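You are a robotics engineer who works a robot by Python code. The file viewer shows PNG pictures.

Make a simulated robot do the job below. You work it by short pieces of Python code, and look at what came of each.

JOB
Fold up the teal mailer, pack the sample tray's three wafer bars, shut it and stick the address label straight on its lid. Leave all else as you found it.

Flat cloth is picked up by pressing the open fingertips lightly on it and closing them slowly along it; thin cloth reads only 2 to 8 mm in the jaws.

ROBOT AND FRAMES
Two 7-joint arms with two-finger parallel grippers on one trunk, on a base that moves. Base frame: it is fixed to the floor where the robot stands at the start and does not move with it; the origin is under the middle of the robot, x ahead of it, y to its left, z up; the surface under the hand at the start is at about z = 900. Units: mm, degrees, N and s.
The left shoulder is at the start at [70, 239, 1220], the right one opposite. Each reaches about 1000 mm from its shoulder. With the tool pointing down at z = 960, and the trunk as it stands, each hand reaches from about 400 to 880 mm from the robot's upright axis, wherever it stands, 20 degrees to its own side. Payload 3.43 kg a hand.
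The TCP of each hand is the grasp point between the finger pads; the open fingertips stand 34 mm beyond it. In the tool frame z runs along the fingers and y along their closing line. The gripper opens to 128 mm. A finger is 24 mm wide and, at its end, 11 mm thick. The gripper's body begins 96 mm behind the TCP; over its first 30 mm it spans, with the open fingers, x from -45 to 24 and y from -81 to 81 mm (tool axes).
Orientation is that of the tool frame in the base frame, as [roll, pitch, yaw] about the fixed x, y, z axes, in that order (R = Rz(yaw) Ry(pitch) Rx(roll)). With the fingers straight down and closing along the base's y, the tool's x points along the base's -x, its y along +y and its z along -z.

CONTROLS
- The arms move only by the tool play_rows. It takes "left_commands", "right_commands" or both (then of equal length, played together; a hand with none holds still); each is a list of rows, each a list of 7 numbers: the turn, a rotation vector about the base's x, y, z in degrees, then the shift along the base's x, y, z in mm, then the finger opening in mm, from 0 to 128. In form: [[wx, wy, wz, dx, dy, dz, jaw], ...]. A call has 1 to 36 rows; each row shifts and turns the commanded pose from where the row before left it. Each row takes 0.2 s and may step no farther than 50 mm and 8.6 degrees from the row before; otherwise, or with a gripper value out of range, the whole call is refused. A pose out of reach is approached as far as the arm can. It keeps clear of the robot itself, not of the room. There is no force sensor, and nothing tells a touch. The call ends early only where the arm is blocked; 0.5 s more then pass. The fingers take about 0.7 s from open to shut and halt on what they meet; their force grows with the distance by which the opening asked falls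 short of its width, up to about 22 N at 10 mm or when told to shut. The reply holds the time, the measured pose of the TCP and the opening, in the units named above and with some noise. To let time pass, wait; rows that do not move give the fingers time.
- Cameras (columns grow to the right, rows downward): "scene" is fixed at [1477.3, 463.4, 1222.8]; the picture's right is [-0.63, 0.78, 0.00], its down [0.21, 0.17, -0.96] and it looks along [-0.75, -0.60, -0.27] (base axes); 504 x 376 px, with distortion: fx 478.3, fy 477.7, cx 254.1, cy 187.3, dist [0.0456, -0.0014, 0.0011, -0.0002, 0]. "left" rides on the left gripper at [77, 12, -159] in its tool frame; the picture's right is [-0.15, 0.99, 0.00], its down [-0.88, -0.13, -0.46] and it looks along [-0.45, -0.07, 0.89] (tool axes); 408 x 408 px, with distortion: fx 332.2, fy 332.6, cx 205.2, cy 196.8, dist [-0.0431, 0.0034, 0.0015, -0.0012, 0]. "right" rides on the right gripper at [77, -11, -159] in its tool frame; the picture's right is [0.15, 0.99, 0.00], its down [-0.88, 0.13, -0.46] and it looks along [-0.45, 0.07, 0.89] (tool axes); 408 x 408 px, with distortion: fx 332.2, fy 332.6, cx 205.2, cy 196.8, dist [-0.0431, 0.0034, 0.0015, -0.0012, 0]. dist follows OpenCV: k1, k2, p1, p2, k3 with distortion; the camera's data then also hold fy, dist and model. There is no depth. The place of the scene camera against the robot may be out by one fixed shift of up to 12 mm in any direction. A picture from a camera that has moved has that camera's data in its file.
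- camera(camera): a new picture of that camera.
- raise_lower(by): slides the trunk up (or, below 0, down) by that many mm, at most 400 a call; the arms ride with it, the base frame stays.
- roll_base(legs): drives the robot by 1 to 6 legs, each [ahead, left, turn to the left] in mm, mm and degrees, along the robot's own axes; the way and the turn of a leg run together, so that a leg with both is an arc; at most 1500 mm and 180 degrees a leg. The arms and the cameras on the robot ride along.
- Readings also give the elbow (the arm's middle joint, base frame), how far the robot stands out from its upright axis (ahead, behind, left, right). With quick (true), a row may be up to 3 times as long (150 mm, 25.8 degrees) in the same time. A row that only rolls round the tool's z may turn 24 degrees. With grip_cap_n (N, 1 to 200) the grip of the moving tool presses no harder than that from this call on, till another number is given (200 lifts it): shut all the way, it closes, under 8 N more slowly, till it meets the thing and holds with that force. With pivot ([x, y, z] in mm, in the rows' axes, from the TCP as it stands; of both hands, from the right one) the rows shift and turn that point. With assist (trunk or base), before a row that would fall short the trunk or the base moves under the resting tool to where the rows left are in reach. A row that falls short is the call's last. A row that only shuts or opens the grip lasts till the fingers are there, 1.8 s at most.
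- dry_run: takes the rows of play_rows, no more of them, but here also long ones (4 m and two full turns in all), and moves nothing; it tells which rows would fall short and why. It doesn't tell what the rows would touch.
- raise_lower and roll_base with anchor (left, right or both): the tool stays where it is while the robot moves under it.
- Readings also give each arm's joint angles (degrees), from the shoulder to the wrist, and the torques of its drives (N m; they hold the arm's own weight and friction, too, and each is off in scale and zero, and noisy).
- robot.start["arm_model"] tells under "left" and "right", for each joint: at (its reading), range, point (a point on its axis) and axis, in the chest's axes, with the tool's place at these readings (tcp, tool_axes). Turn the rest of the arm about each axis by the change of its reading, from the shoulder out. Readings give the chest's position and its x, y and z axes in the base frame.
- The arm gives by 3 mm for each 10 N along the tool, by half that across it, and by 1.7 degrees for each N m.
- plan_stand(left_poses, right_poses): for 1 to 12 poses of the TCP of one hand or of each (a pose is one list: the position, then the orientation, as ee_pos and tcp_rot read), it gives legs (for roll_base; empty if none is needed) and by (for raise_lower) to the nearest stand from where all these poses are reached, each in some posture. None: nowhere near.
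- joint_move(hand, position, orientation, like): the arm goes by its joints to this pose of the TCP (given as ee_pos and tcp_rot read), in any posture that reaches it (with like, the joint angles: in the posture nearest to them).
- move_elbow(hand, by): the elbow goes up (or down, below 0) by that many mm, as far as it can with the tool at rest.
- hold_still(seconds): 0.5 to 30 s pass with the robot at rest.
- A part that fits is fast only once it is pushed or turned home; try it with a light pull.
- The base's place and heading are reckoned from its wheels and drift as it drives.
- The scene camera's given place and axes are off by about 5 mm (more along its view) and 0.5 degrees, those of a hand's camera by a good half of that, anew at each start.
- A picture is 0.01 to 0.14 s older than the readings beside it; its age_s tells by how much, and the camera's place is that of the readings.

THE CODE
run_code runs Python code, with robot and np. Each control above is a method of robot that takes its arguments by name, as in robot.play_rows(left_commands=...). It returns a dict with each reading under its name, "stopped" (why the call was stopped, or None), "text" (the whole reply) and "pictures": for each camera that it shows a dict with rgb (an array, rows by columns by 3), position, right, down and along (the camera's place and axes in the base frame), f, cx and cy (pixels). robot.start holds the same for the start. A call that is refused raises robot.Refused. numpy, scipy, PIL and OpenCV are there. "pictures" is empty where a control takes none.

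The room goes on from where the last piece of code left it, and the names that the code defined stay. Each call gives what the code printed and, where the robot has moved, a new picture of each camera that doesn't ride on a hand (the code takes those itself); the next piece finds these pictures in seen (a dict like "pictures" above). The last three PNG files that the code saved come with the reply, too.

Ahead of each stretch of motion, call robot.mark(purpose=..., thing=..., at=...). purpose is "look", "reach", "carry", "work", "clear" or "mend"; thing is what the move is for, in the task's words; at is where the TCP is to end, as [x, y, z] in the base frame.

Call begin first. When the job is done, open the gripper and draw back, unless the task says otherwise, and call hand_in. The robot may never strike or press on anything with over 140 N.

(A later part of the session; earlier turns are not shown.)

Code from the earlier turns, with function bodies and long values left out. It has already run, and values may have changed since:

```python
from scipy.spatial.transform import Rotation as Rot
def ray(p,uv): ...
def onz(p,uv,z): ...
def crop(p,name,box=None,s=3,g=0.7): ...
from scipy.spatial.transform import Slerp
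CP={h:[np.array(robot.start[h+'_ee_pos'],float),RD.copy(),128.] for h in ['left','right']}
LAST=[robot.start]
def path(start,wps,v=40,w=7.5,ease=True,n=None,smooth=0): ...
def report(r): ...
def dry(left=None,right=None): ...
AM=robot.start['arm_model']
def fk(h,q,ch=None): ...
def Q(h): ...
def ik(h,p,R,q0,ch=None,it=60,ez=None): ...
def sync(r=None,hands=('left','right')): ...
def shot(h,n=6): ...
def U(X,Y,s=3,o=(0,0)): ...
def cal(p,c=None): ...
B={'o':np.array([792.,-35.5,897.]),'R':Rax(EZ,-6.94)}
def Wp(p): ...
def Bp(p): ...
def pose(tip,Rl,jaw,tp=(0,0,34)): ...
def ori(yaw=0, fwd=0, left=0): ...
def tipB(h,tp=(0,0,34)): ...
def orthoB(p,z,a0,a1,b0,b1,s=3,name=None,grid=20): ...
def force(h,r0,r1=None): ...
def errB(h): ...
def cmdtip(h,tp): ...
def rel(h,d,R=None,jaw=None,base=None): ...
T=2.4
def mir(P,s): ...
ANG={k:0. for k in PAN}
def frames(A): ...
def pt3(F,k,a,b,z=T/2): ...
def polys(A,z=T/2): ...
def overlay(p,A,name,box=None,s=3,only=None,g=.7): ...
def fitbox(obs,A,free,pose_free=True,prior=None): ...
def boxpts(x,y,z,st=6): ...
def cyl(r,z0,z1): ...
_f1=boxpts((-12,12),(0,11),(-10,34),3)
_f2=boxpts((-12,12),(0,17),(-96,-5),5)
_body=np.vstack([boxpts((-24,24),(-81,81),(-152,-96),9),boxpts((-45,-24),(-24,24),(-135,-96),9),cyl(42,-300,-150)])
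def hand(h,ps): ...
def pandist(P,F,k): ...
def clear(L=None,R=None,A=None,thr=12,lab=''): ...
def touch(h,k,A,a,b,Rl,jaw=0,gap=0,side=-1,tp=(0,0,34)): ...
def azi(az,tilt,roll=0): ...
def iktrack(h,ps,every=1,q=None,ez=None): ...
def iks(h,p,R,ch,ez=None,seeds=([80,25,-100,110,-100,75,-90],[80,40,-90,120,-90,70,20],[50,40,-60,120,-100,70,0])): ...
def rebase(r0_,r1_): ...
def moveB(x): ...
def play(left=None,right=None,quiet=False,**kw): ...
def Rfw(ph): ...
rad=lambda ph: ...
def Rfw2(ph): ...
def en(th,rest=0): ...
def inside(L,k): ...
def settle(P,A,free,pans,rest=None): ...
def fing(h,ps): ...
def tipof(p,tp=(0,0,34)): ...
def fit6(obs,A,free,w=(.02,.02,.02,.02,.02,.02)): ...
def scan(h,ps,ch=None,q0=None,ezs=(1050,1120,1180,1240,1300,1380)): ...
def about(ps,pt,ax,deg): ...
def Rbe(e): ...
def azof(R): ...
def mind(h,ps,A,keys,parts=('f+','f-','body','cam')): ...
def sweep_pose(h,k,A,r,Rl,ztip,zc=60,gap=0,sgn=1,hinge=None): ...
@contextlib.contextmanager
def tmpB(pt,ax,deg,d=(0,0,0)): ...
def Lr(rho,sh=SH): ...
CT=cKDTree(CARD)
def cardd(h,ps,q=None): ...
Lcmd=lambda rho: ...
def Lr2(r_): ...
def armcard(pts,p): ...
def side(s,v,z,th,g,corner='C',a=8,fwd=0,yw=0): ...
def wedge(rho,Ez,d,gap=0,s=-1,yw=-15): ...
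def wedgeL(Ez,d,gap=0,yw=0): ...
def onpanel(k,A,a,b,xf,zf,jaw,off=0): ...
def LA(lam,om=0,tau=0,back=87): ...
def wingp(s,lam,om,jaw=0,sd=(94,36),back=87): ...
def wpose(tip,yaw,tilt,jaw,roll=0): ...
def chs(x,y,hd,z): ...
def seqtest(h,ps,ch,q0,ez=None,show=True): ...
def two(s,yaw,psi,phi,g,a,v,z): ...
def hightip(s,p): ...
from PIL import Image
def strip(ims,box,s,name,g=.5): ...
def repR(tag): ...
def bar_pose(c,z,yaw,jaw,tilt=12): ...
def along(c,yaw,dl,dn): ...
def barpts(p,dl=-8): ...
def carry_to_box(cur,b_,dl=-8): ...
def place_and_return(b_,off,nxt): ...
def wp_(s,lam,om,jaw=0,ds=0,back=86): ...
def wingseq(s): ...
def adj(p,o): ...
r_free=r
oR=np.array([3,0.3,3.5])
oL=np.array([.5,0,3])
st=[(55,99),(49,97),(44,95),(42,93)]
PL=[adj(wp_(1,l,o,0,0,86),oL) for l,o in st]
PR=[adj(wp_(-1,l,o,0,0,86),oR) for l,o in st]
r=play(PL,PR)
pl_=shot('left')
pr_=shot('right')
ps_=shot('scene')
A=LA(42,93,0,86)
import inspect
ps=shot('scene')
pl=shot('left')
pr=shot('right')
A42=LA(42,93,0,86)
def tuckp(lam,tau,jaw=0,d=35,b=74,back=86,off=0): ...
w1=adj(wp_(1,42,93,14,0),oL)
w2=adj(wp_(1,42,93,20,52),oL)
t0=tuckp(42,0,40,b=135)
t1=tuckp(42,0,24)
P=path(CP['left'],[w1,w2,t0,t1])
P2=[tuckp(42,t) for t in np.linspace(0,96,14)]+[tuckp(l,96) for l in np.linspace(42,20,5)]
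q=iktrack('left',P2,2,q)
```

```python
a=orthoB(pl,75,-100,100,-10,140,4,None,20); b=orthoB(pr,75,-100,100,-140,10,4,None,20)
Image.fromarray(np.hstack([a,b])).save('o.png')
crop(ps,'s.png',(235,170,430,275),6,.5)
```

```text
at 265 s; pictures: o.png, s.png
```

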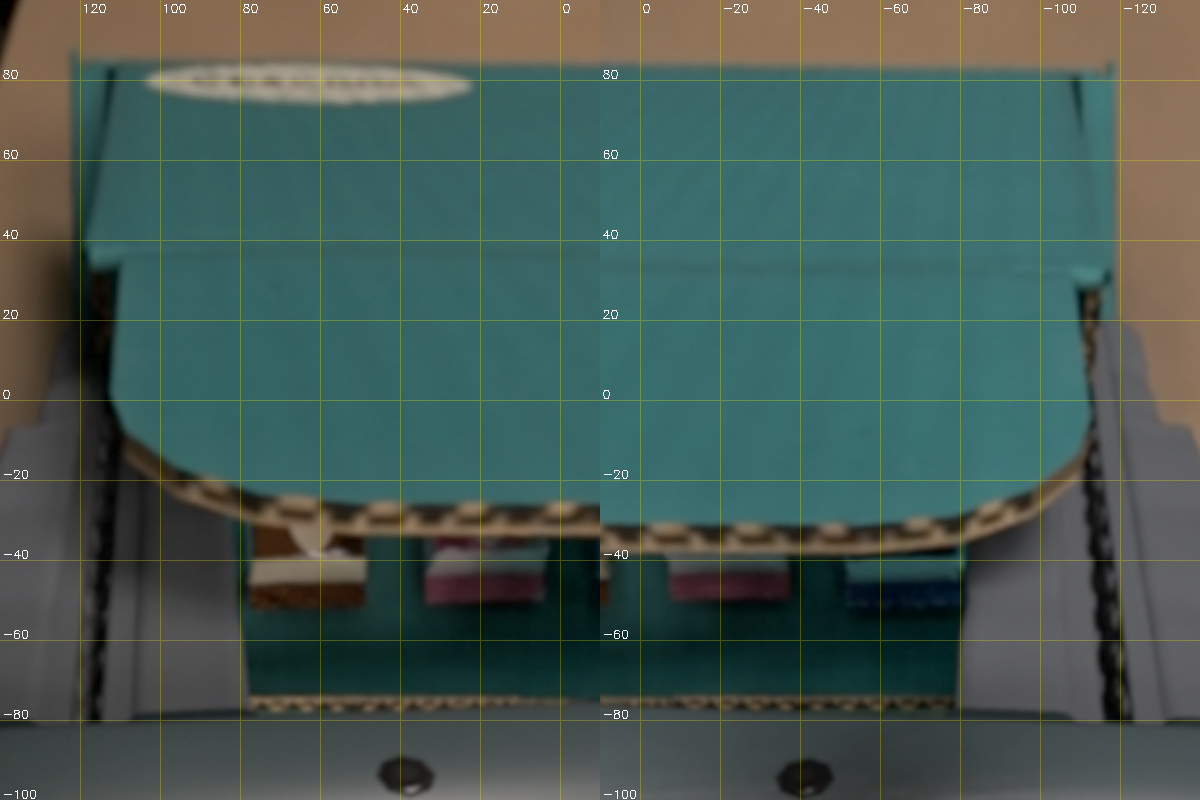

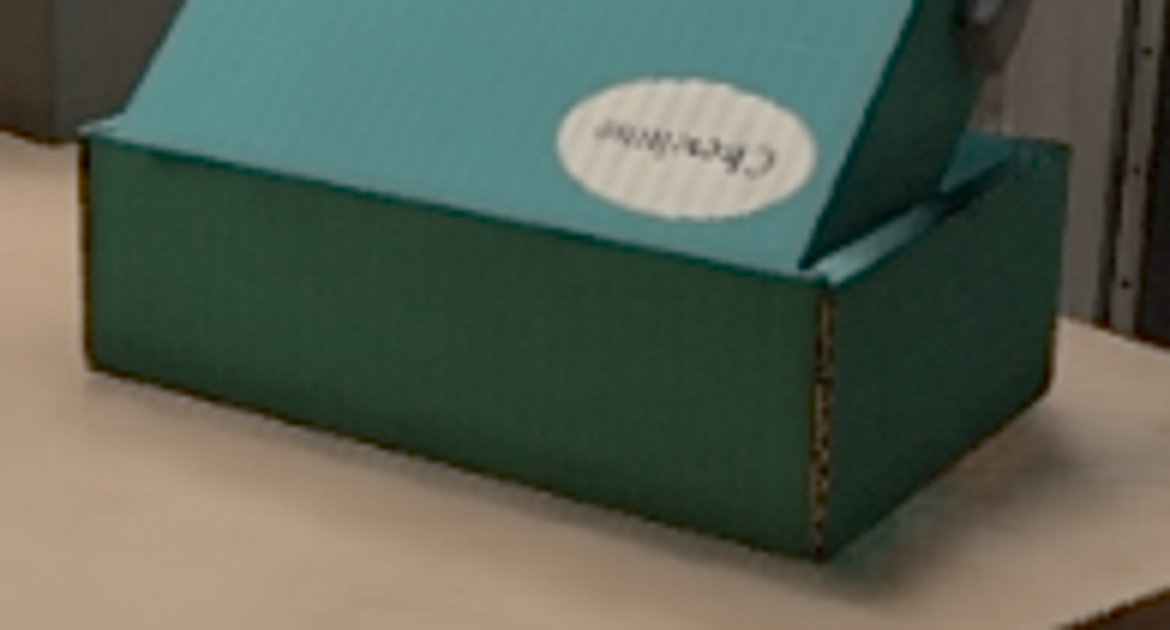

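```python
def wq(s,lam,om,jaw,S,D,back=86): return wingp(s,lam,om,jaw,(S,D),back)
w1=adj(wq(1,42,93,16,97,36),oL); w2=adj(wq(1,42,93,20,134,60),oL)
w3=[w2[0]+B['R']@np.array([0,35,8]),w2[1],24]
t0=tuckp(42,0,40,b=135); t1=tuckp(42,0,24)
P=path(CP['left'],[w1,w2,w3,t0,t1])
r=dry(P)
p_,R_,pts,axs=fk('left',Q('left'));print(pts.round())
for q4 in (134,138,141,144):
    q=Q('left').copy();q[3]=q4;pts=fk('left',q)[2];print(q4,np.linalg.norm(pts[5]-pts[1]))
for p in P: 
    w=p[0]-p[1][:,2]*np.linalg.norm(fk('left',Q('left'))[2][5]-p_); print(np.linalg.norm(w-pts[1]).round(),end=' ')
```

```text
left hand would fall short: row 3 (row 3: joint 4 at its end (1 is at the shoulder); short by 35.0 mm and 0.0 degrees; another posture of the arm reaches the last pose; with assist the robot looks for a place from which the rows are in reach)
[[ 235.  209. 1339.]
 [ 238.  285. 1339.]
 [ 355.  335. 1353.]
 [ 641.  429. 1369.]
 [ 626.  336. 1308.]
 [ 531.  157. 1202.]
 [ 572.  157. 1165.]]
134 368.8268311665483
138 345.8947224964676
141 328.5112845114473
144 310.99801865996164
350.0 315.0 298.0 300.0 305.0 315.0 328.0 344.0 361.0 380.0 401.0 421.0 441.0 462.0 481.0 499.0 516.0 532.0 545.0 534.0 529.0
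at 265 s; pictures: scene
```

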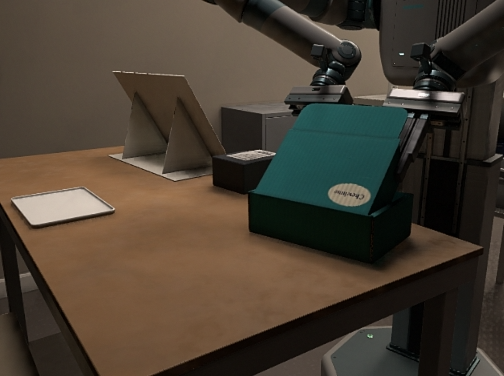

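```python
def seq2(h,ps,ch,q0,ez=None,show=True):
    q=np.array(q0,float);prev=None;out=[];worst=0
    for p in ps:
        mids=[p] if prev is None else path(prev,[p],v=60,w=12,ease=False);em=0
        for m in mids:
            q,e,pts=ik(h,m[0],m[1],q,ch,40 if prev is not None else 100,ez);em=max(em,e)
        prev=p;worst=max(worst,em);out.append('e%.0f c%.0f el%s %s'%(em,min(armcard(pts,p),CT.query(np.linspace(pts[1],pts[3],20))[0].min()),np.round(pts[3]).astype(int).tolist(),np.round(q).astype(int).tolist()))
    if show: print('  '+'\n  '.join(out))
    return q,worst
w2R=adj(wq(-1,42,93,20,150,40),oR)
hov=pose([-50,-135,110],ori(180,25,15),0)
print(np.round(hov[1],2), np.round(CP['right'][1],2))
Ls=[CP['left'],w2,w3,t0,t1,tuckp(35,97),tuckp(20,97)]
for x,z in[(30,1339),(0,1260)]:
    ch=chs(x,45,-2.5,z);print(x,z,'L');seq2('left',Ls,ch,Q('left'))
    for roll in(90,-90):
        prs=pose([-35,-40,125],azi(0,40,180+roll*.5),0)
        pick=wpose([540,-267,974],-8,85,20,180+roll);pl_=wpose([704,26,985],0,78,0,180+roll)
        print('R roll',roll);seq2('right',[CP['right'],w2R,hov,prs,pick,pl_],ch,Q('right'))
```

```text
[[ 0.9  0.1  0.4]
 [-0.  -1.   0.2]
 [ 0.4 -0.2 -0.9]] [[ 0.7 -0.1  0.7]
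 [-0.1 -1.  -0. ]
 [ 0.7 -0.  -0.7]]
30 1339 L
  e0 c583 el[510, 439, 1384] [99, 28, -127, 117, -150, 69, 119]
  e0 c580 el[508, 445, 1381] [99, 29, -126, 125, -151, 76, 121]
  e0 c615 el[489, 483, 1385] [100, 34, -126, 127, -153, 74, 119]
  e0 c651 el[401, 571, 1209] [64, 49, -84, 73, -4, 65, 22]
  e0 c591 el[417, 550, 1201] [64, 46, -84, 77, -4, 57, 23]
  e0 c590 el[391, 514, 1110] [46, 39, -59, 69, -26, 64, -74]
  e0 c589 el[381, 501, 1086] [42, 37, -55, 66, -29, 67, -91]
R roll 90
  e0 c271 el[498, -333, 1392] [100, 19, -127, 113, -148, 68, 120]
  e0 c289 el[491, -343, 1413] [103, 21, -125, 122, -146, 74, 122]
  e0 c248 el[455, -414, 1424] [105, 31, -128, 109, -114, 38, 87]
  e0 c350 el[506, -252, 1446] [107, 8, -129, 109, -131, 61, 73]
  e265 c151 el[514, -247, 1270] [84, 7, -144, 141, -161, 112, 86]
  e222 c364 el[517, -130, 1332] [92, -9, -144, 108, -161, 98, 63]
R roll -90
  e0 c271 el[498, -333, 1392] [100, 19, -127, 113, -148, 68, 120]
  e0 c289 el[491, -343, 1413] [103, 21, -125, 122, -146, 74, 122]
  e0 c248 el[455, -414, 1424] [105, 31, -128, 109, -114, 38, 87]
  e0 c248 el[509, -308, 1346] [92, 16, -110, 109, -136, 76, 148]
  e531 c151 el[126, -589, 1163] [12, 69, -75, 141, -161, 93, 169]
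  e485 c172 el[436, -342, 1123] [59, 21, -102, 122, -161, 94, 169]
0 1260 L
  e0 c583 el[467, 446, 1362] [108, 29, -124, 115, -140, 66, 111]
  e0 c580 el[462, 453, 1365] [108, 30, -123, 123, -140, 72, 115]
  e0 c615 el[443, 489, 1366] [109, 35, -124, 125, -141, 70, 111]
  e0 c651 el[388, 568, 1165] [71, 49, -83, 72, -5, 65, 31]
  e0 c591 el[404, 547, 1160] [71, 45, -83, 76, -5, 58, 31]
  e0 c590 el[384, 517, 1065] [53, 39, -58, 71, -27, 64, -65]
  e0 c589 el[373, 508, 1040] [48, 38, -54, 69, -30, 66, -82]
R roll 90
  e0 c278 el[454, -338, 1372] [108, 20, -124, 110, -137, 63, 113]
  e0 c300 el[442, -349, 1396] [112, 22, -122, 119, -135, 68, 115]
  e0 c245 el[414, -416, 1381] [111, 32, -123, 105, -98, 42, 73]
  e0 c343 el[458, -264, 1416] [114, 10, -126, 105, -120, 59, 63]
  e175 c151 el[477, -312, 1274] [95, 15, -144, 141, -161, 112, 76]
  e147 c360 el[484, -147, 1328] [102, -7, -144, 111, -161, 93, 61]
R roll -90
  e0 c278 el[454, -338, 1372] [108, 20, -124, 110, -137, 63, 113]
  e0 c300 el[442, -349, 1396] [112, 22, -122, 119, -135, 68, 115]
  e0 c245 el[414, -416, 1381] [111, 32, -123, 105, -98, 42, 73]
  e0 c280 el[470, -299, 1355] [104, 15, -113, 105, -124, 69, 145]
  e449 c151 el[134, -583, 1081] [22, 66, -71, 141, -161, 95, 169]
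  e402 c162 el[433, -333, 1088] [66, 20, -97, 120, -161, 94, 169]
at 265 s; pictures: none, as the robot has not moved
```

```python
for x,y,z in[(20,45,1339),(-60,0,1300),(0,20,1260)]:
    ch=chs(x,y,-2.5,z)
    for roll in(90,-90):
        pre=wpose([495,-261,976],-8,85,30,180+roll);pick=wpose([540,-267,974],-8,85,20,180+roll);up=wpose([560,-200,1040],-4,85,20,180+roll);pl_=wpose([704,26,985],0,78,0,180+roll)
        best=[]
        for sd in([20,50,-40,120,20,-60,0],[20,50,-40,120,20,-60,100],[20,50,-40,120,20,-60,-100],[60,50,-90,120,-130,60,0],[0,40,-30,120,150,60,0]):
            q,e,pts=ik('right',pre[0],pre[1],sd,ch,150)
            if e<1: best.append(q)
        print(x,y,z,roll,[np.round(b).astype(int).tolist() for b in best])
        if best: seq2('right',[pre,pick,up,pl_],ch,best[0])
```

```text
20 45 1339 90 [[-30, -7, 9, 134, 17, -19, 72], [-29, 18, -10, 134, -48, -30, 148], [21, 56, -87, 134, -61, -88, -169], [-17, 43, -38, 134, 117, 58, -5]]
  e0 c165 el[-97, -144, 954] [-30, -7, 9, 134, 16, -19, 72]
  e0 c151 el[-48, -146, 934] [-23, -7, 10, 130, 15, -22, 73]
  e0 c223 el[-10, -102, 932] [-18, -13, 4, 138, 8, -35, 71]
  e0 c442 el[124, -44, 941] [0, -20, -20, 106, -38, -36, 107]
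20 45 1339 -90 [[-9, 49, -48, 134, -63, -67, 0], [27, 56, -95, 134, -61, -92, 13], [-30, 11, -5, 134, -37, -24, -46], [-30, -8, 9, 134, -160, 20, 69], [-31, 4, 1, 134, 160, 20, 113]]
  e0 c165 el[43, -504, 1039] [-9, 49, -48, 134, -63, -67, 0]
  e0 c151 el[73, -500, 1033] [-4, 48, -47, 130, -58, -64, -1]
  e0 c223 el[121, -468, 1007] [5, 42, -50, 138, -48, -68, -18]
  e0 c273 el[269, -253, 956] [24, 10, -57, 106, -41, -68, -27]
-60 0 1300 90 [[-17, -15, 6, 133, 6, -30, 71], [-13, 18, -20, 133, -41, -45, 139], [47, 48, -103, 133, -46, -98, -169], [0, 37, -43, 133, 130, 64, -18]]
  e0 c165 el[-80, -134, 894] [-17, -15, 5, 133, 5, -30, 72]
  e0 c151 el[-33, -143, 885] [-10, -14, 6, 127, 4, -31, 74]
  e0 c223 el[9, -109, 893] [-5, -18, -1, 132, -4, -42, 74]
  e0 c428 el[146, -93, 925] [15, -20, -24, 94, -43, -43, 118]
-60 0 1300 -90 [[8, 42, -54, 133, -50, -72, -11], [42, 48, -97, 133, -47, -95, 8], [-15, 11, -14, 133, -35, -39, -53], [-17, -1, -5, 133, 161, 32, 105]]
  e0 c165 el[60, -516, 973] [8, 42, -54, 133, -50, -72, -12]
  e0 c151 el[88, -511, 975] [13, 41, -53, 127, -46, -69, -11]
  e0 c223 el[147, -471, 966] [21, 34, -54, 132, -38, -75, -23]
  e0 c270 el[272, -258, 966] [36, 4, -60, 94, -34, -68, -24]
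0 20 1260 90 []
0 20 1260 -90 []
at 265 s; pictures: none, as the robot has not moved
```

```python
robot.mark(purpose='clear',thing='left wing of the mailer lid',at=(CP['left'][0]+[-140,6,0]).round().tolist())
play(left=[[CP['left'][0],CP['left'][1],22]],quiet=True)
r0=LAST[0]; keepR=CP['right']
r=robot.roll_base(legs=[[-140,0,0]],anchor='right'); print(r['text'][:300])
LAST[0]=r; sync(r,('left',)); report(r); print(r['robot x, y, heading'])
ps=shot('scene');pl=shot('left');pr=shot('right')
overlay(pl,A42,'l.png',None,2.2,['lid','tuck','back','front','outL','inL','wingL'])
overlay(pr,A42,'r.png',None,2.2,['lid','tuck','back','front','outR','inR','wingR'])
overlay(ps,A42,'s.png',(230,80,440,280),4.5,['lid','tuck','back','front','outL','wingL'])
```

```text
clock: 268.9
left_ee_pos: [571.8, 160.4, 1043.1]
left_tcp_rot: [176.9, -47.7, 3.6]
left_finger_gap: 22.1
left_joint angles: [97.7, 26.1, -127.6, 138.0, -153.6, 89.3, 130.5]
left_joint torques: [18.29, -3.65, 5.42, 1.82, -0.74, 1.01, -0.47]
left_elbow: [502.8, 437.3, 1367.4]
right_ee_pos: [708.7, -63
left pos [ 571.8  160.4 1043.1] err [0. 0. 0.] rot err [0. 0. 0.] gap 22.1 q [  98   26 -128  138 -154   89  130] elbow [ 503  437 1367]
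right pos [ 708.7  -63.  1041.2] err [-2.1 -2.9 -0.8] rot err [-0.   0.1 -0.1] gap 1.8 q [ 101   20 -128  112 -147   65  119] elbow [ 478 -332 1396]
clock 268.9 stopped None chest [23.0, 52.2, 1336.2]
[14.9, 52.5, -2.5]
at 269 s; pictures: scene, l.png, r.png, s.png
```

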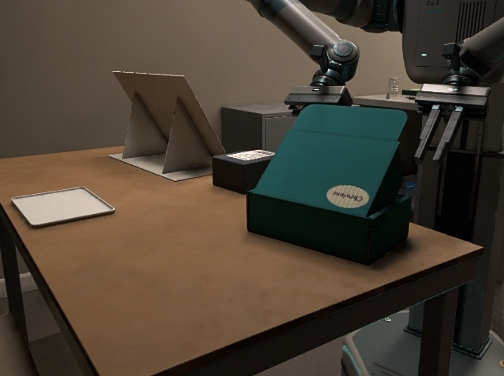

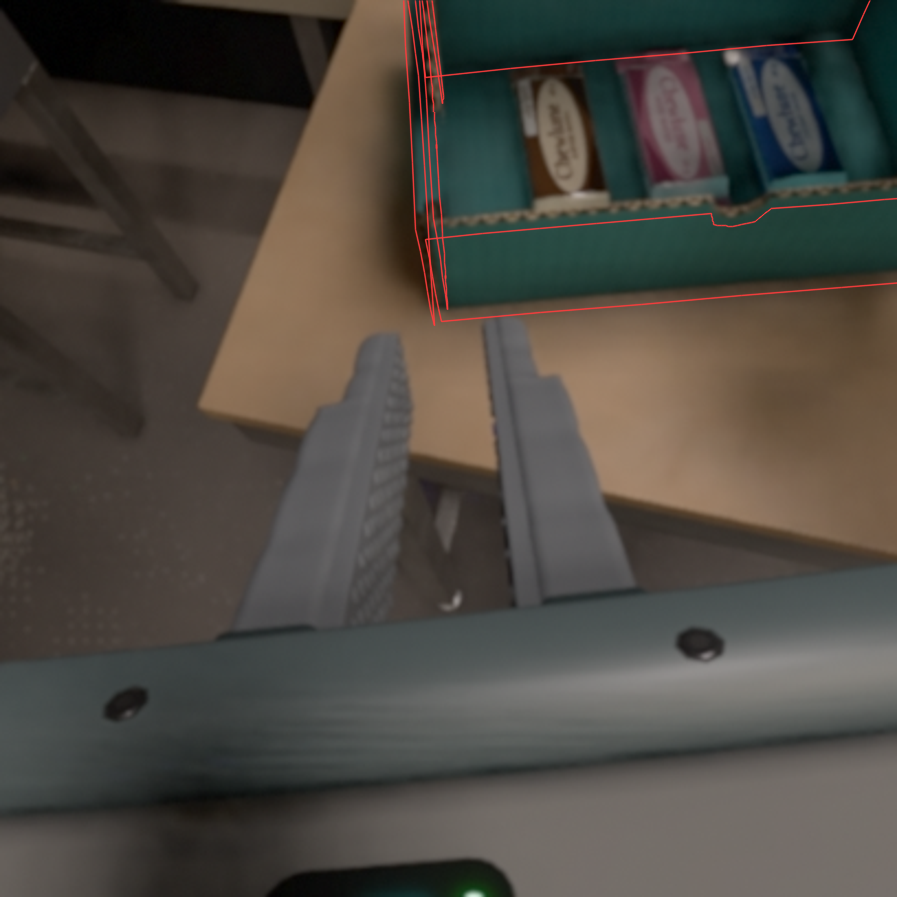

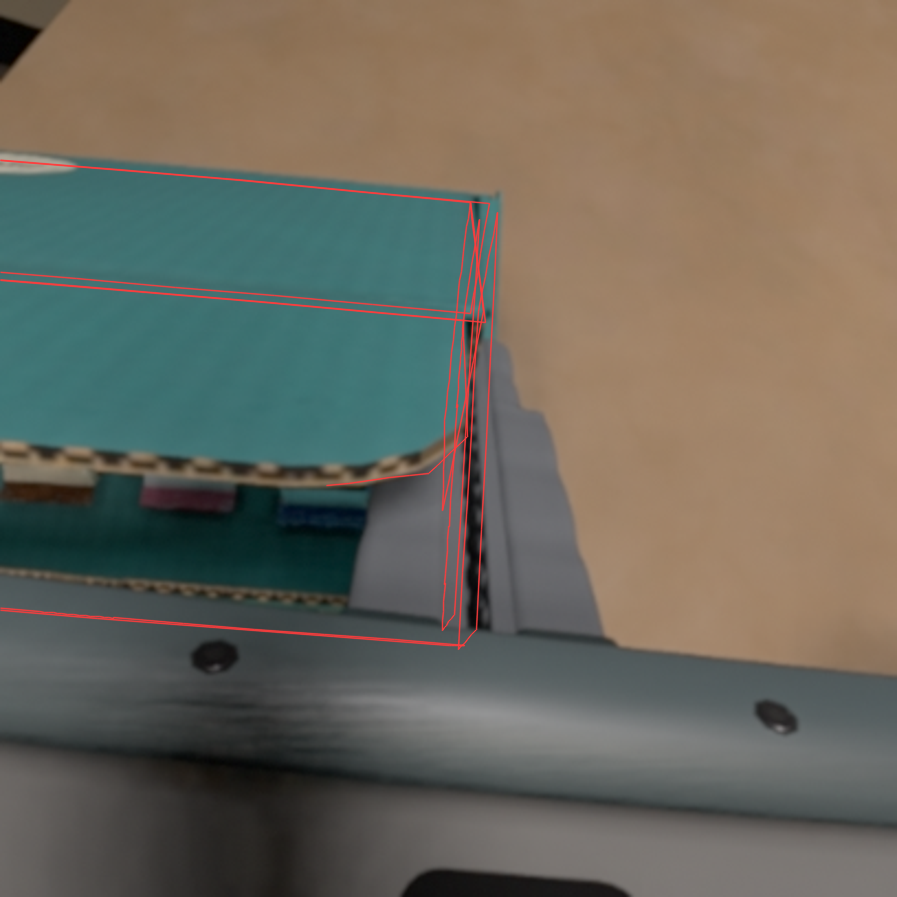

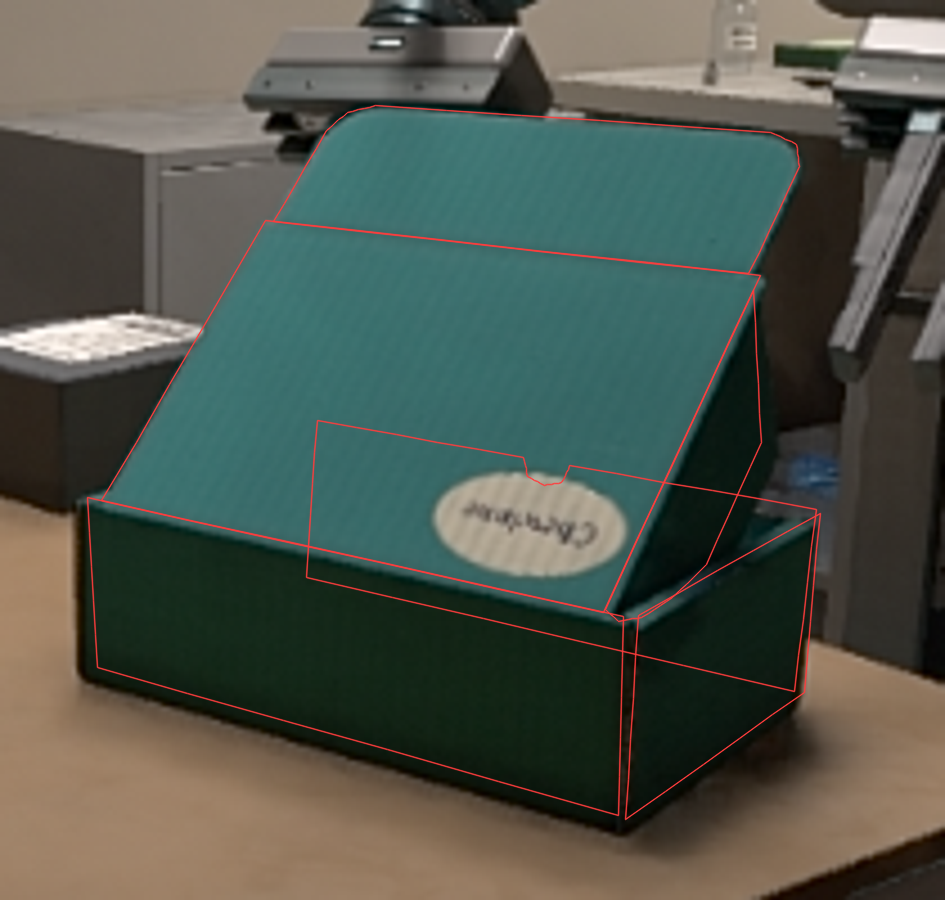

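```python
crop(pl,'l.png',(170,0,408,160),5,.5)
crop(ps,'s.png',(235,130,430,275),6,.45)
crop(pr,'r.png',(0,50,260,300),4,.6)
```

```text
at 269 s; pictures: l.png, s.png, r.png
```

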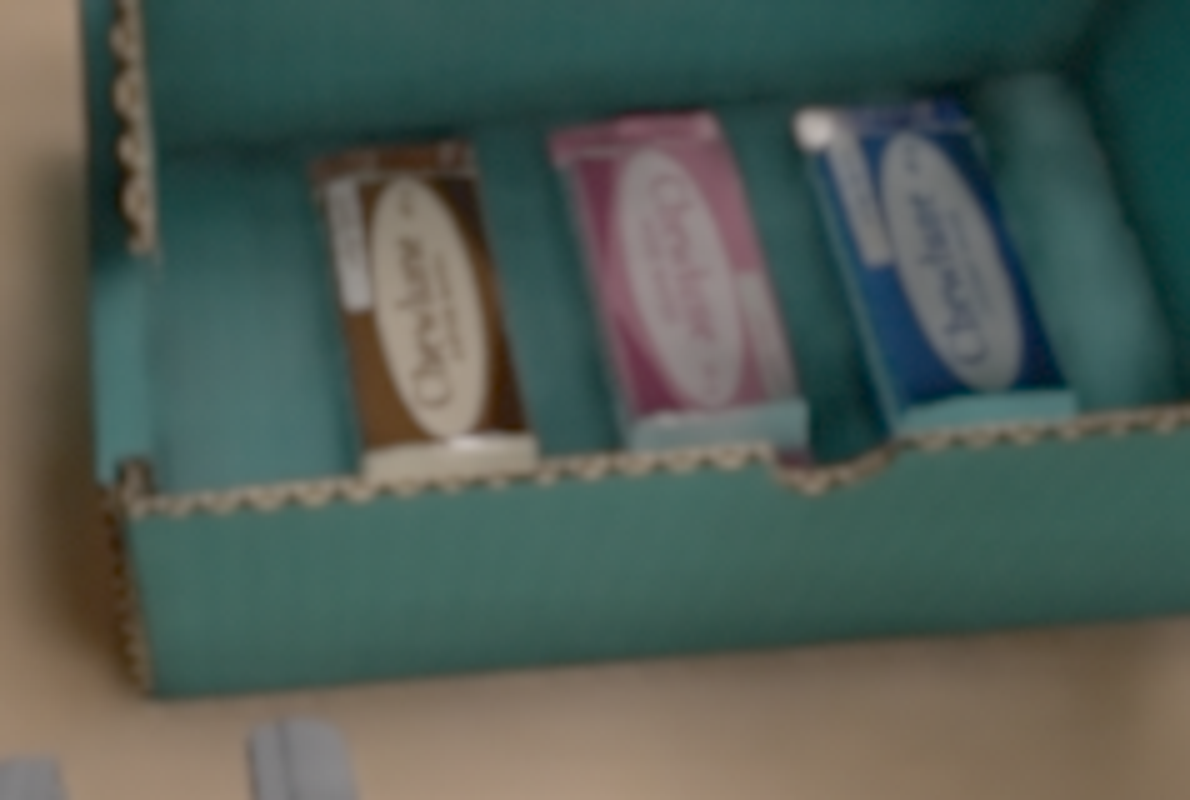

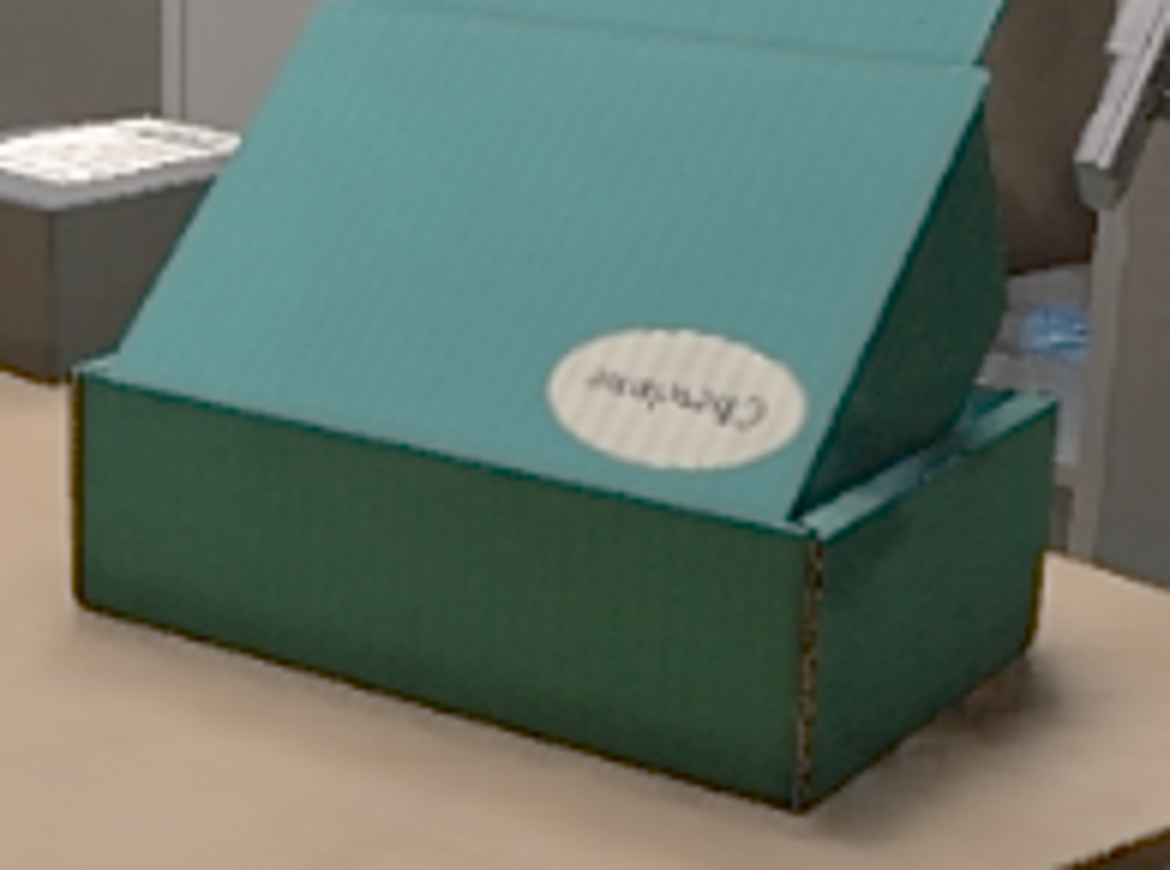

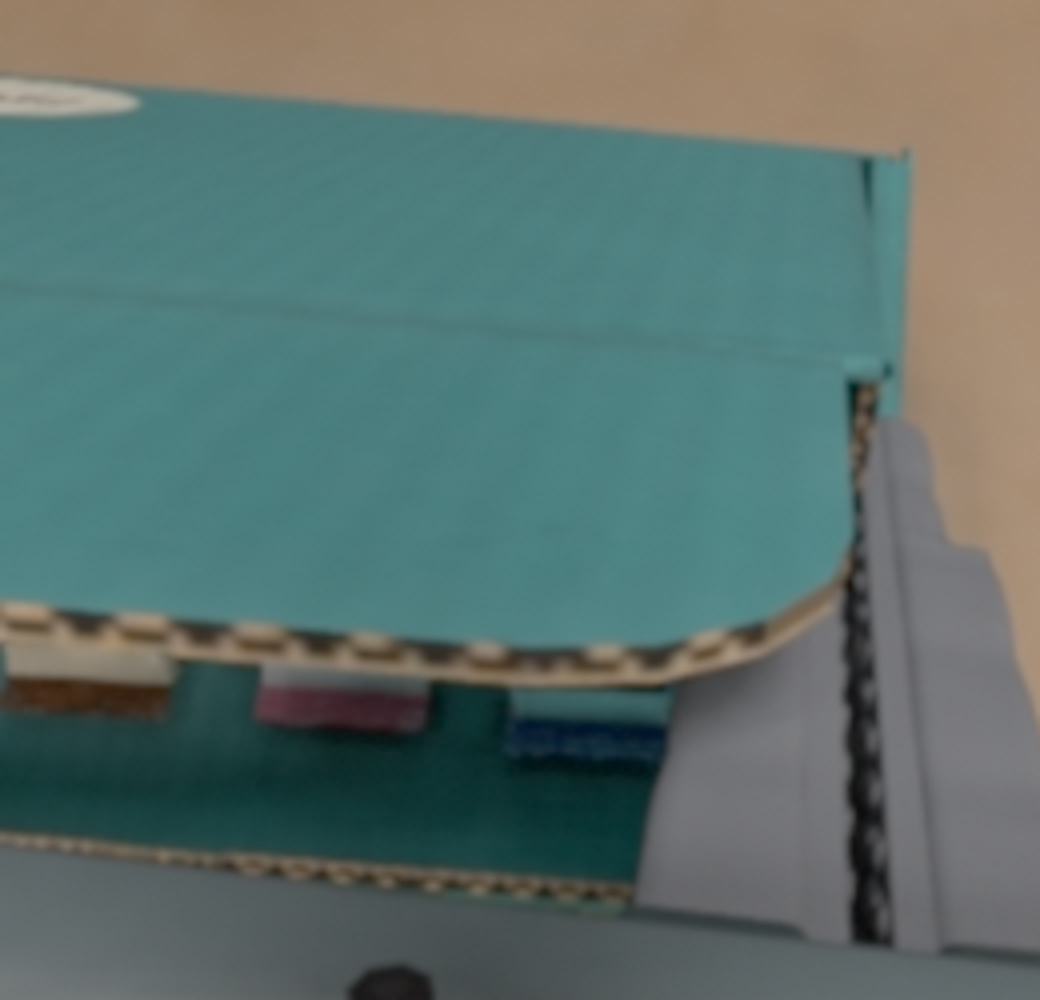

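```python
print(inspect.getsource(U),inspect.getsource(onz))
def oz(p,X,Y,s,o,z): return Bp(onz(cal(p),U(X,Y,s,o),z))
o=(170,0)
print('bottom front', oz(pl,150,697,5,o,900),oz(pl,1150,618,5,o,900))
for z in(975,977,979):
    print(z,'rim', oz(pl,135,505,5,o,z),oz(pl,775,453,5,o,z),oz(pl,900,438,5,o,z),oz(pl,1150,415,5,o,z),'side end',oz(pl,105,485,5,o,z), oz(pl,135,460,5,o,z))
    print('   R rim',oz(pr,600,889,4,(0,50),z),oz(pr,20,839,4,(0,50),z),'tip',oz(pr,908,150,4,(0,50),z),'hinge',oz(pr,860,153,4,(0,50),z),oz(pr,100,79,4,(0,50),z))
print('floor back',oz(pl,165,152,5,o,903),oz(pl,1085,65,5,o,903))
so=(235,130)
print('scene',oz(ps,800,812,6,so,900),oz(ps,78,605,6,so,900),oz(ps,1035,645,6,so,900))
```

```text
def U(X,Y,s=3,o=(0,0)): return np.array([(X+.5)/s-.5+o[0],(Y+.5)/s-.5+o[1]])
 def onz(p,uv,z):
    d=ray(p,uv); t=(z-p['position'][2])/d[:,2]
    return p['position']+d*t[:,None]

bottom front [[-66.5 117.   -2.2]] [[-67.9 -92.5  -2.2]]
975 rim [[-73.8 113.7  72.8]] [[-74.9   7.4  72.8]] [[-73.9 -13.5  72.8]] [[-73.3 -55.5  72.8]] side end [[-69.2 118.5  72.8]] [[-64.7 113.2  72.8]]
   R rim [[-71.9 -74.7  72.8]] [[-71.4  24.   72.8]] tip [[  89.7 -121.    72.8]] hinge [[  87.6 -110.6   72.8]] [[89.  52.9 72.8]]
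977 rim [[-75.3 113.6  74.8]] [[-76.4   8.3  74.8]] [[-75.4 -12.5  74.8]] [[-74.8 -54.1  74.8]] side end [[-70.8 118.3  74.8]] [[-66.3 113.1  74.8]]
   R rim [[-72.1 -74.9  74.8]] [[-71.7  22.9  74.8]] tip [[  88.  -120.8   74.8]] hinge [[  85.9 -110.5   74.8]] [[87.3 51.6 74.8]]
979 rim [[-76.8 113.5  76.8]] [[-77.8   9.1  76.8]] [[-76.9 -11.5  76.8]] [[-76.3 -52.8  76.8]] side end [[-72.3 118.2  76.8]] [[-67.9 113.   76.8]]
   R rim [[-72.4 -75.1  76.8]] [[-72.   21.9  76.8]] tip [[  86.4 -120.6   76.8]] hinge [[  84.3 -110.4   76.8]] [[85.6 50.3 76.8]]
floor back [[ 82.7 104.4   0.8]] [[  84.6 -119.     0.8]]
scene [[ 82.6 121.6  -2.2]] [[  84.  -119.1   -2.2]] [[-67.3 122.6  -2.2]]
at 269 s; pictures: none, as the robot has not moved
```

```python
moveB([8.5,-2,-0.2]); ANG['front']=86.5
A42=LA(41.5,91,0,90)
overlay(pl,A42,'l.png',(150,0,408,200),4,['lid','tuck','back','front','outL','inL','wingL'])
overlay(pr,A42,'r.png',None,2.2,['lid','tuck','back','front','outR','inR','wingR'])
overlay(ps,A42,'s.png',(230,80,440,280),4.5,['lid','tuck','back','front','outL','wingL'])
print(tipB('right'), Bp(wq(-1,41.5,93,0,97,36,90)[0]+wq(-1,41.5,93,0,97,36,90)[1][:,2]*34))
```

```text
B [757.2  44.6 902.2] -0.89
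[ -21.7 -108.3  116.2] [ -20.  -107.6  112.8]
at 269 s; pictures: l.png, r.png, s.png
```

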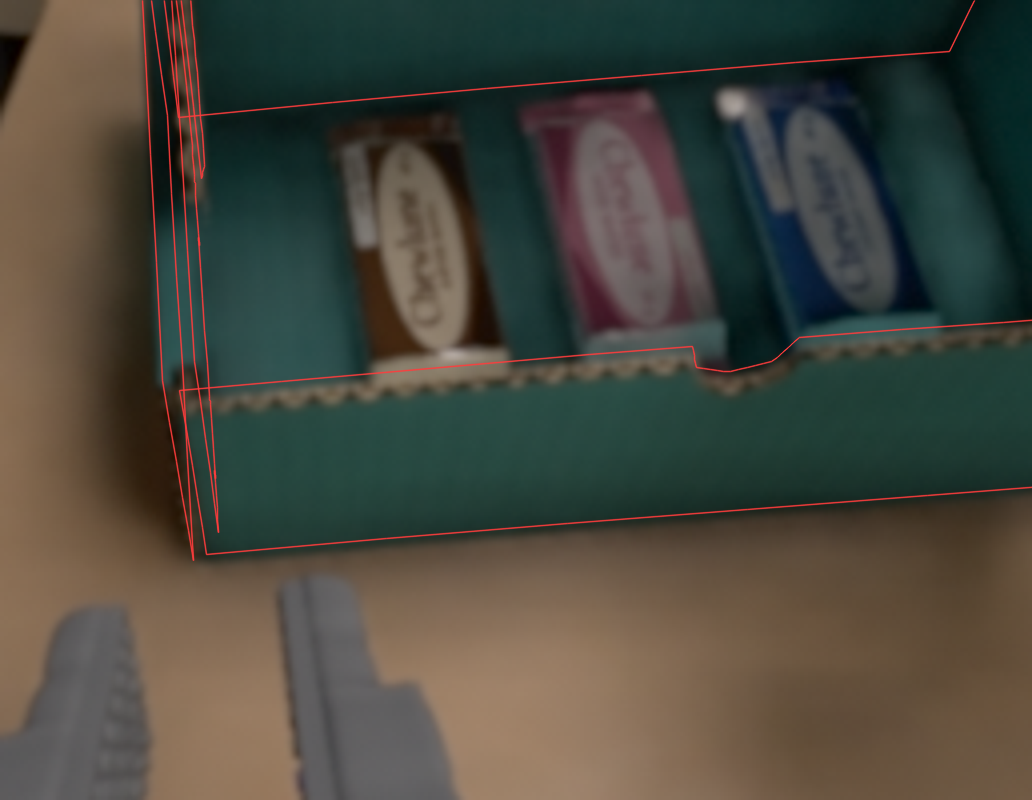

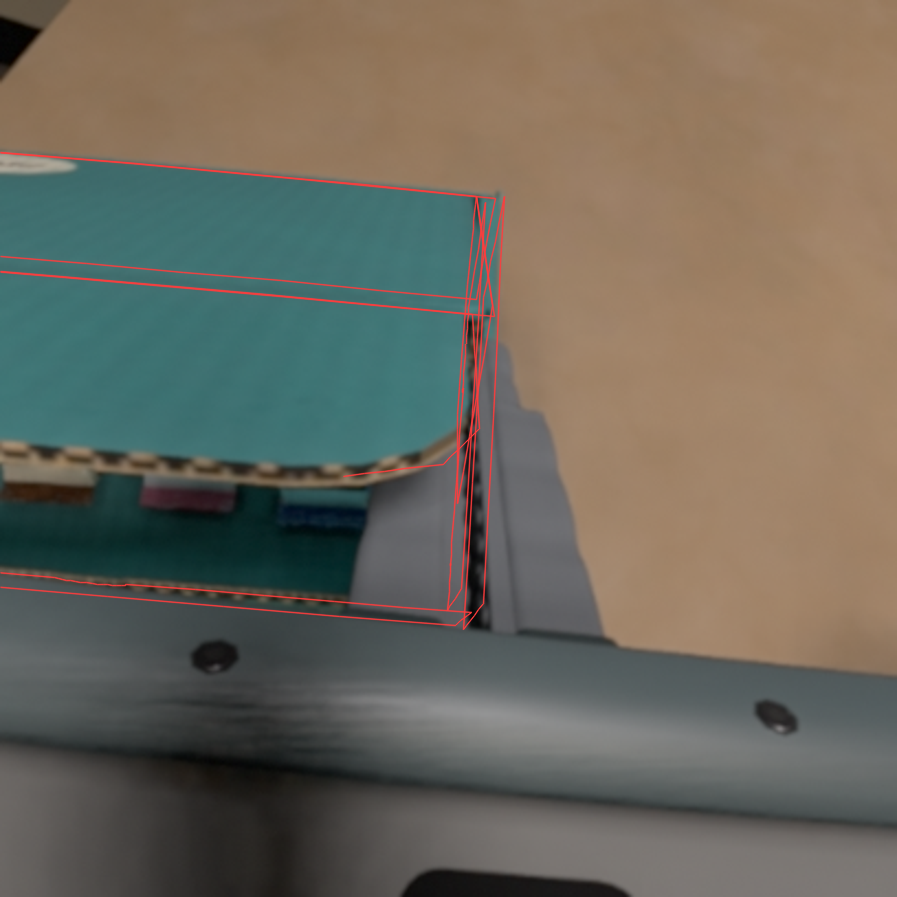

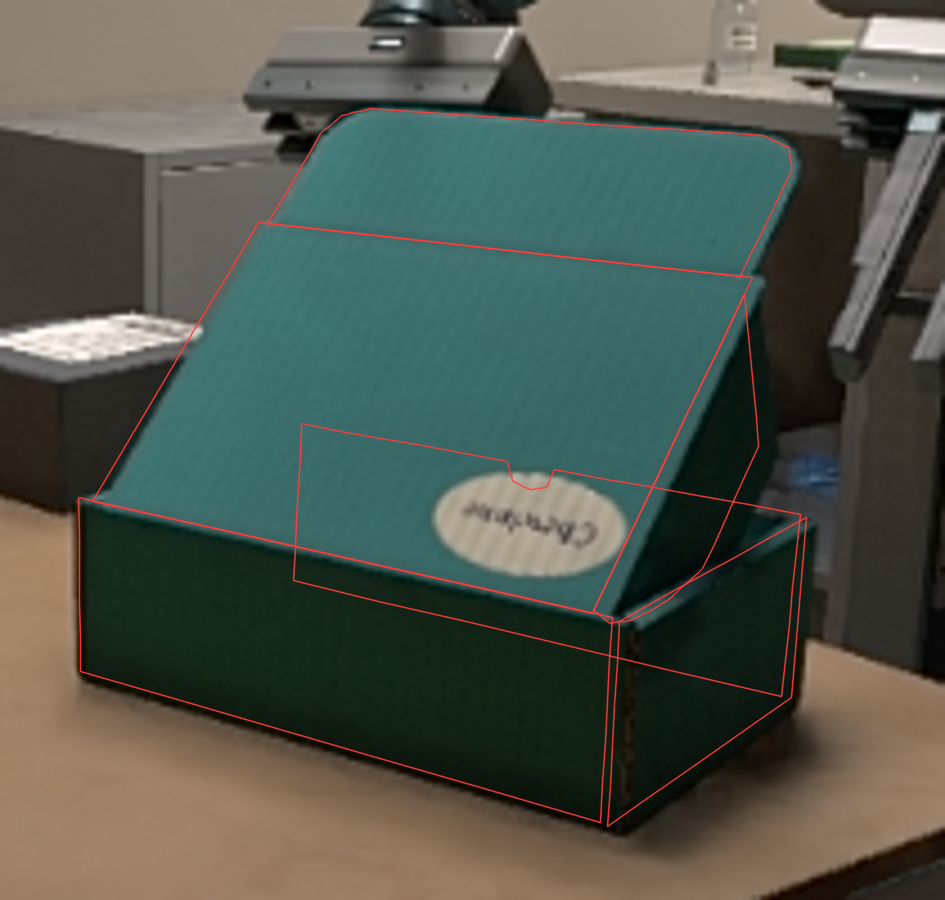

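```python
t0=tuckp(41.5,0,36,b=128,back=90); t1=tuckp(41.5,0,22,back=90)
sl=Slerp([0,1],Rot.from_matrix([CP['left'][1],t0[1]]))
Rm=sl(.55).as_matrix(); via=[Wp([-110,150,165])-Rm[:,2]*34,Rm,32]
P=path(CP['left'],[via,t0],smooth=2)
print(len(P),[int(mind('left',p,A42,['lid','tuck','wingL','outL','front'])) for p in P])
for p in P[::3]: clear(p,CP['right'],A42,0)
iktrack('left',P,3); r=dry(P+path(t0,[t1]))
```

```text
17 [86, 83, 81, 77, 68, 62, 55, 48, 43, 38, 32, 26, 22, 21, 22, 25, 28]
 hands:90
 hands:125
 hands:142
 hands:152
 hands:153
 hands:158
l 0 e0 [  98   30 -126  137 -153   84  128] [ 491  463 1371]
l 3 e0 [ 100   46 -120  131 -141   54  118] [ 426  565 1374]
l 6 e0 [ 104   54 -123  119 -107   27   92] [ 385  607 1387]
l 9 e0 [  91   58 -107  104  -50   31   42] [ 368  625 1329]
l 12 e0 [ 75  54 -92  88 -24  47  26] [ 379  607 1264]
l 15 e0 [ 66  47 -84  73  -7  62  23] [ 399  571 1211]
l 16 e0 [ 65  46 -83  70  -5  65  23] [ 403  562 1202]
every row is in reach
at 269 s; pictures: scene
```

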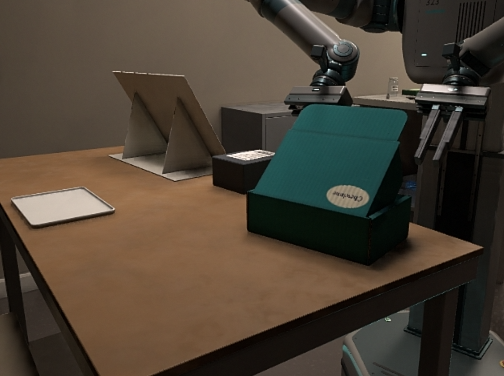

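```python
robot.mark(purpose='reach',thing='tuck flap of the mailer lid',at=t1[0].round().tolist())
play(left=P)
ps=shot('scene');pl=shot('left')
overlay(pl,A42,'l.png',None,2.4,['lid','tuck','back','front','outL','wingL'])
overlay(ps,A42,'s.png',(230,60,504,280),4,['lid','tuck','back','front','outL','wingL'])
```

```text
left pos [ 699.8  207.6 1097.9] err [ 1.   0.1 -1.4] rot err [-0.1  0.  -0. ] gap 36.2 q [ 63  46 -80  71  -7  64  25] elbow [ 397  562 1195]
right pos [ 710.   -60.4 1042.3] err [-0.8 -0.3  0.3] rot err [-0.1  0.4 -0.2] gap 1.8 q [ 101   20 -128  112 -147   65  119] elbow [ 477 -333 1399]
clock 274.0 stopped None chest [24.8, 52.5, 1335.4]
at 274 s; pictures: scene, l.png, s.png
```

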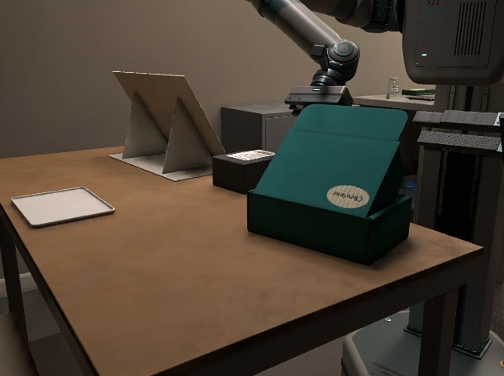

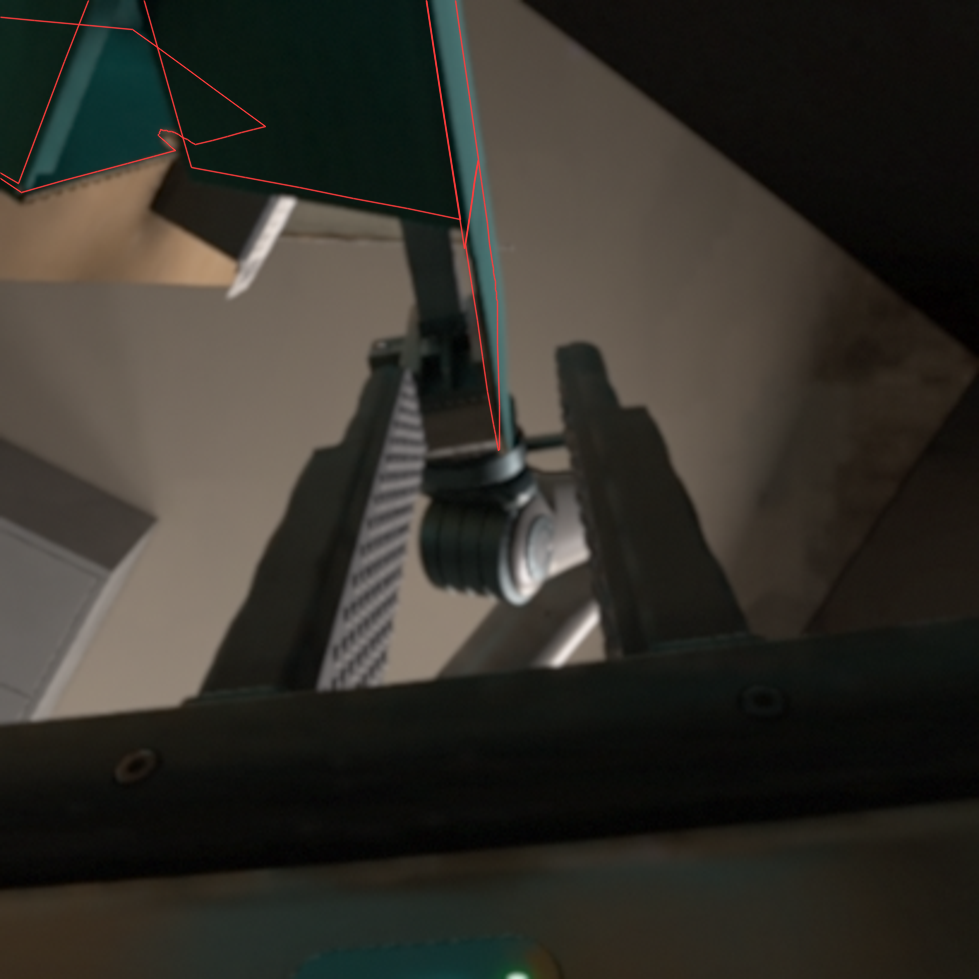

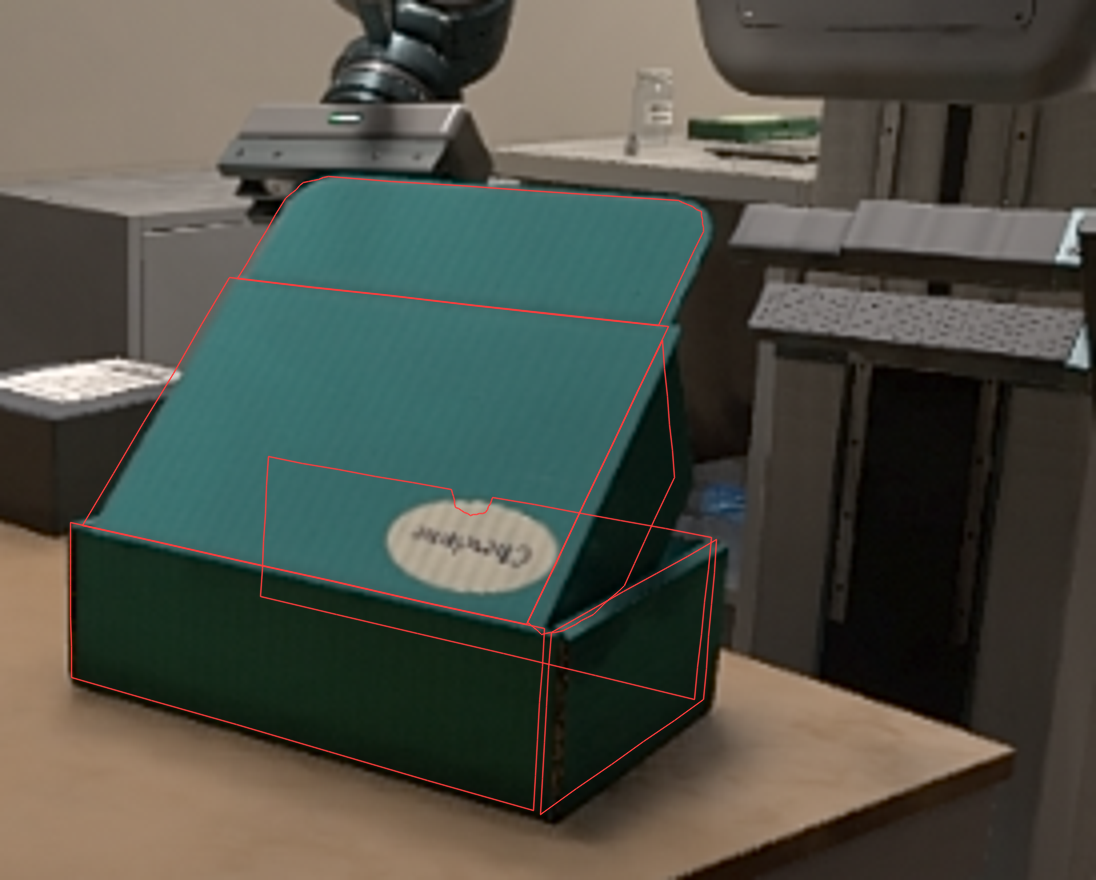

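```python
crop(pl,'l.png',(0,0,260,220),4.5,.4)
# view of the plane b=110 (the wing) and b=105 (the tuck edge) in lid coordinates
def onb(p,uv,b):
    q=cal(p); d=ray(q,uv)[0]@B['R']; c=Bp(q['position']); return c+d*(b-c[1])/d[1]
F=frames(A42);Rl,tl=F['lid']
def lidc(P): x=(P-tl)@Rl; return np.round([x[0]-150.8,x[2]-T/2],1)
overlay(pl,A42,'l2.png',(0,0,260,220),4.5,['tuck','wingL'],.4)
```

```text
at 274 s; pictures: l.png, l2.png
```

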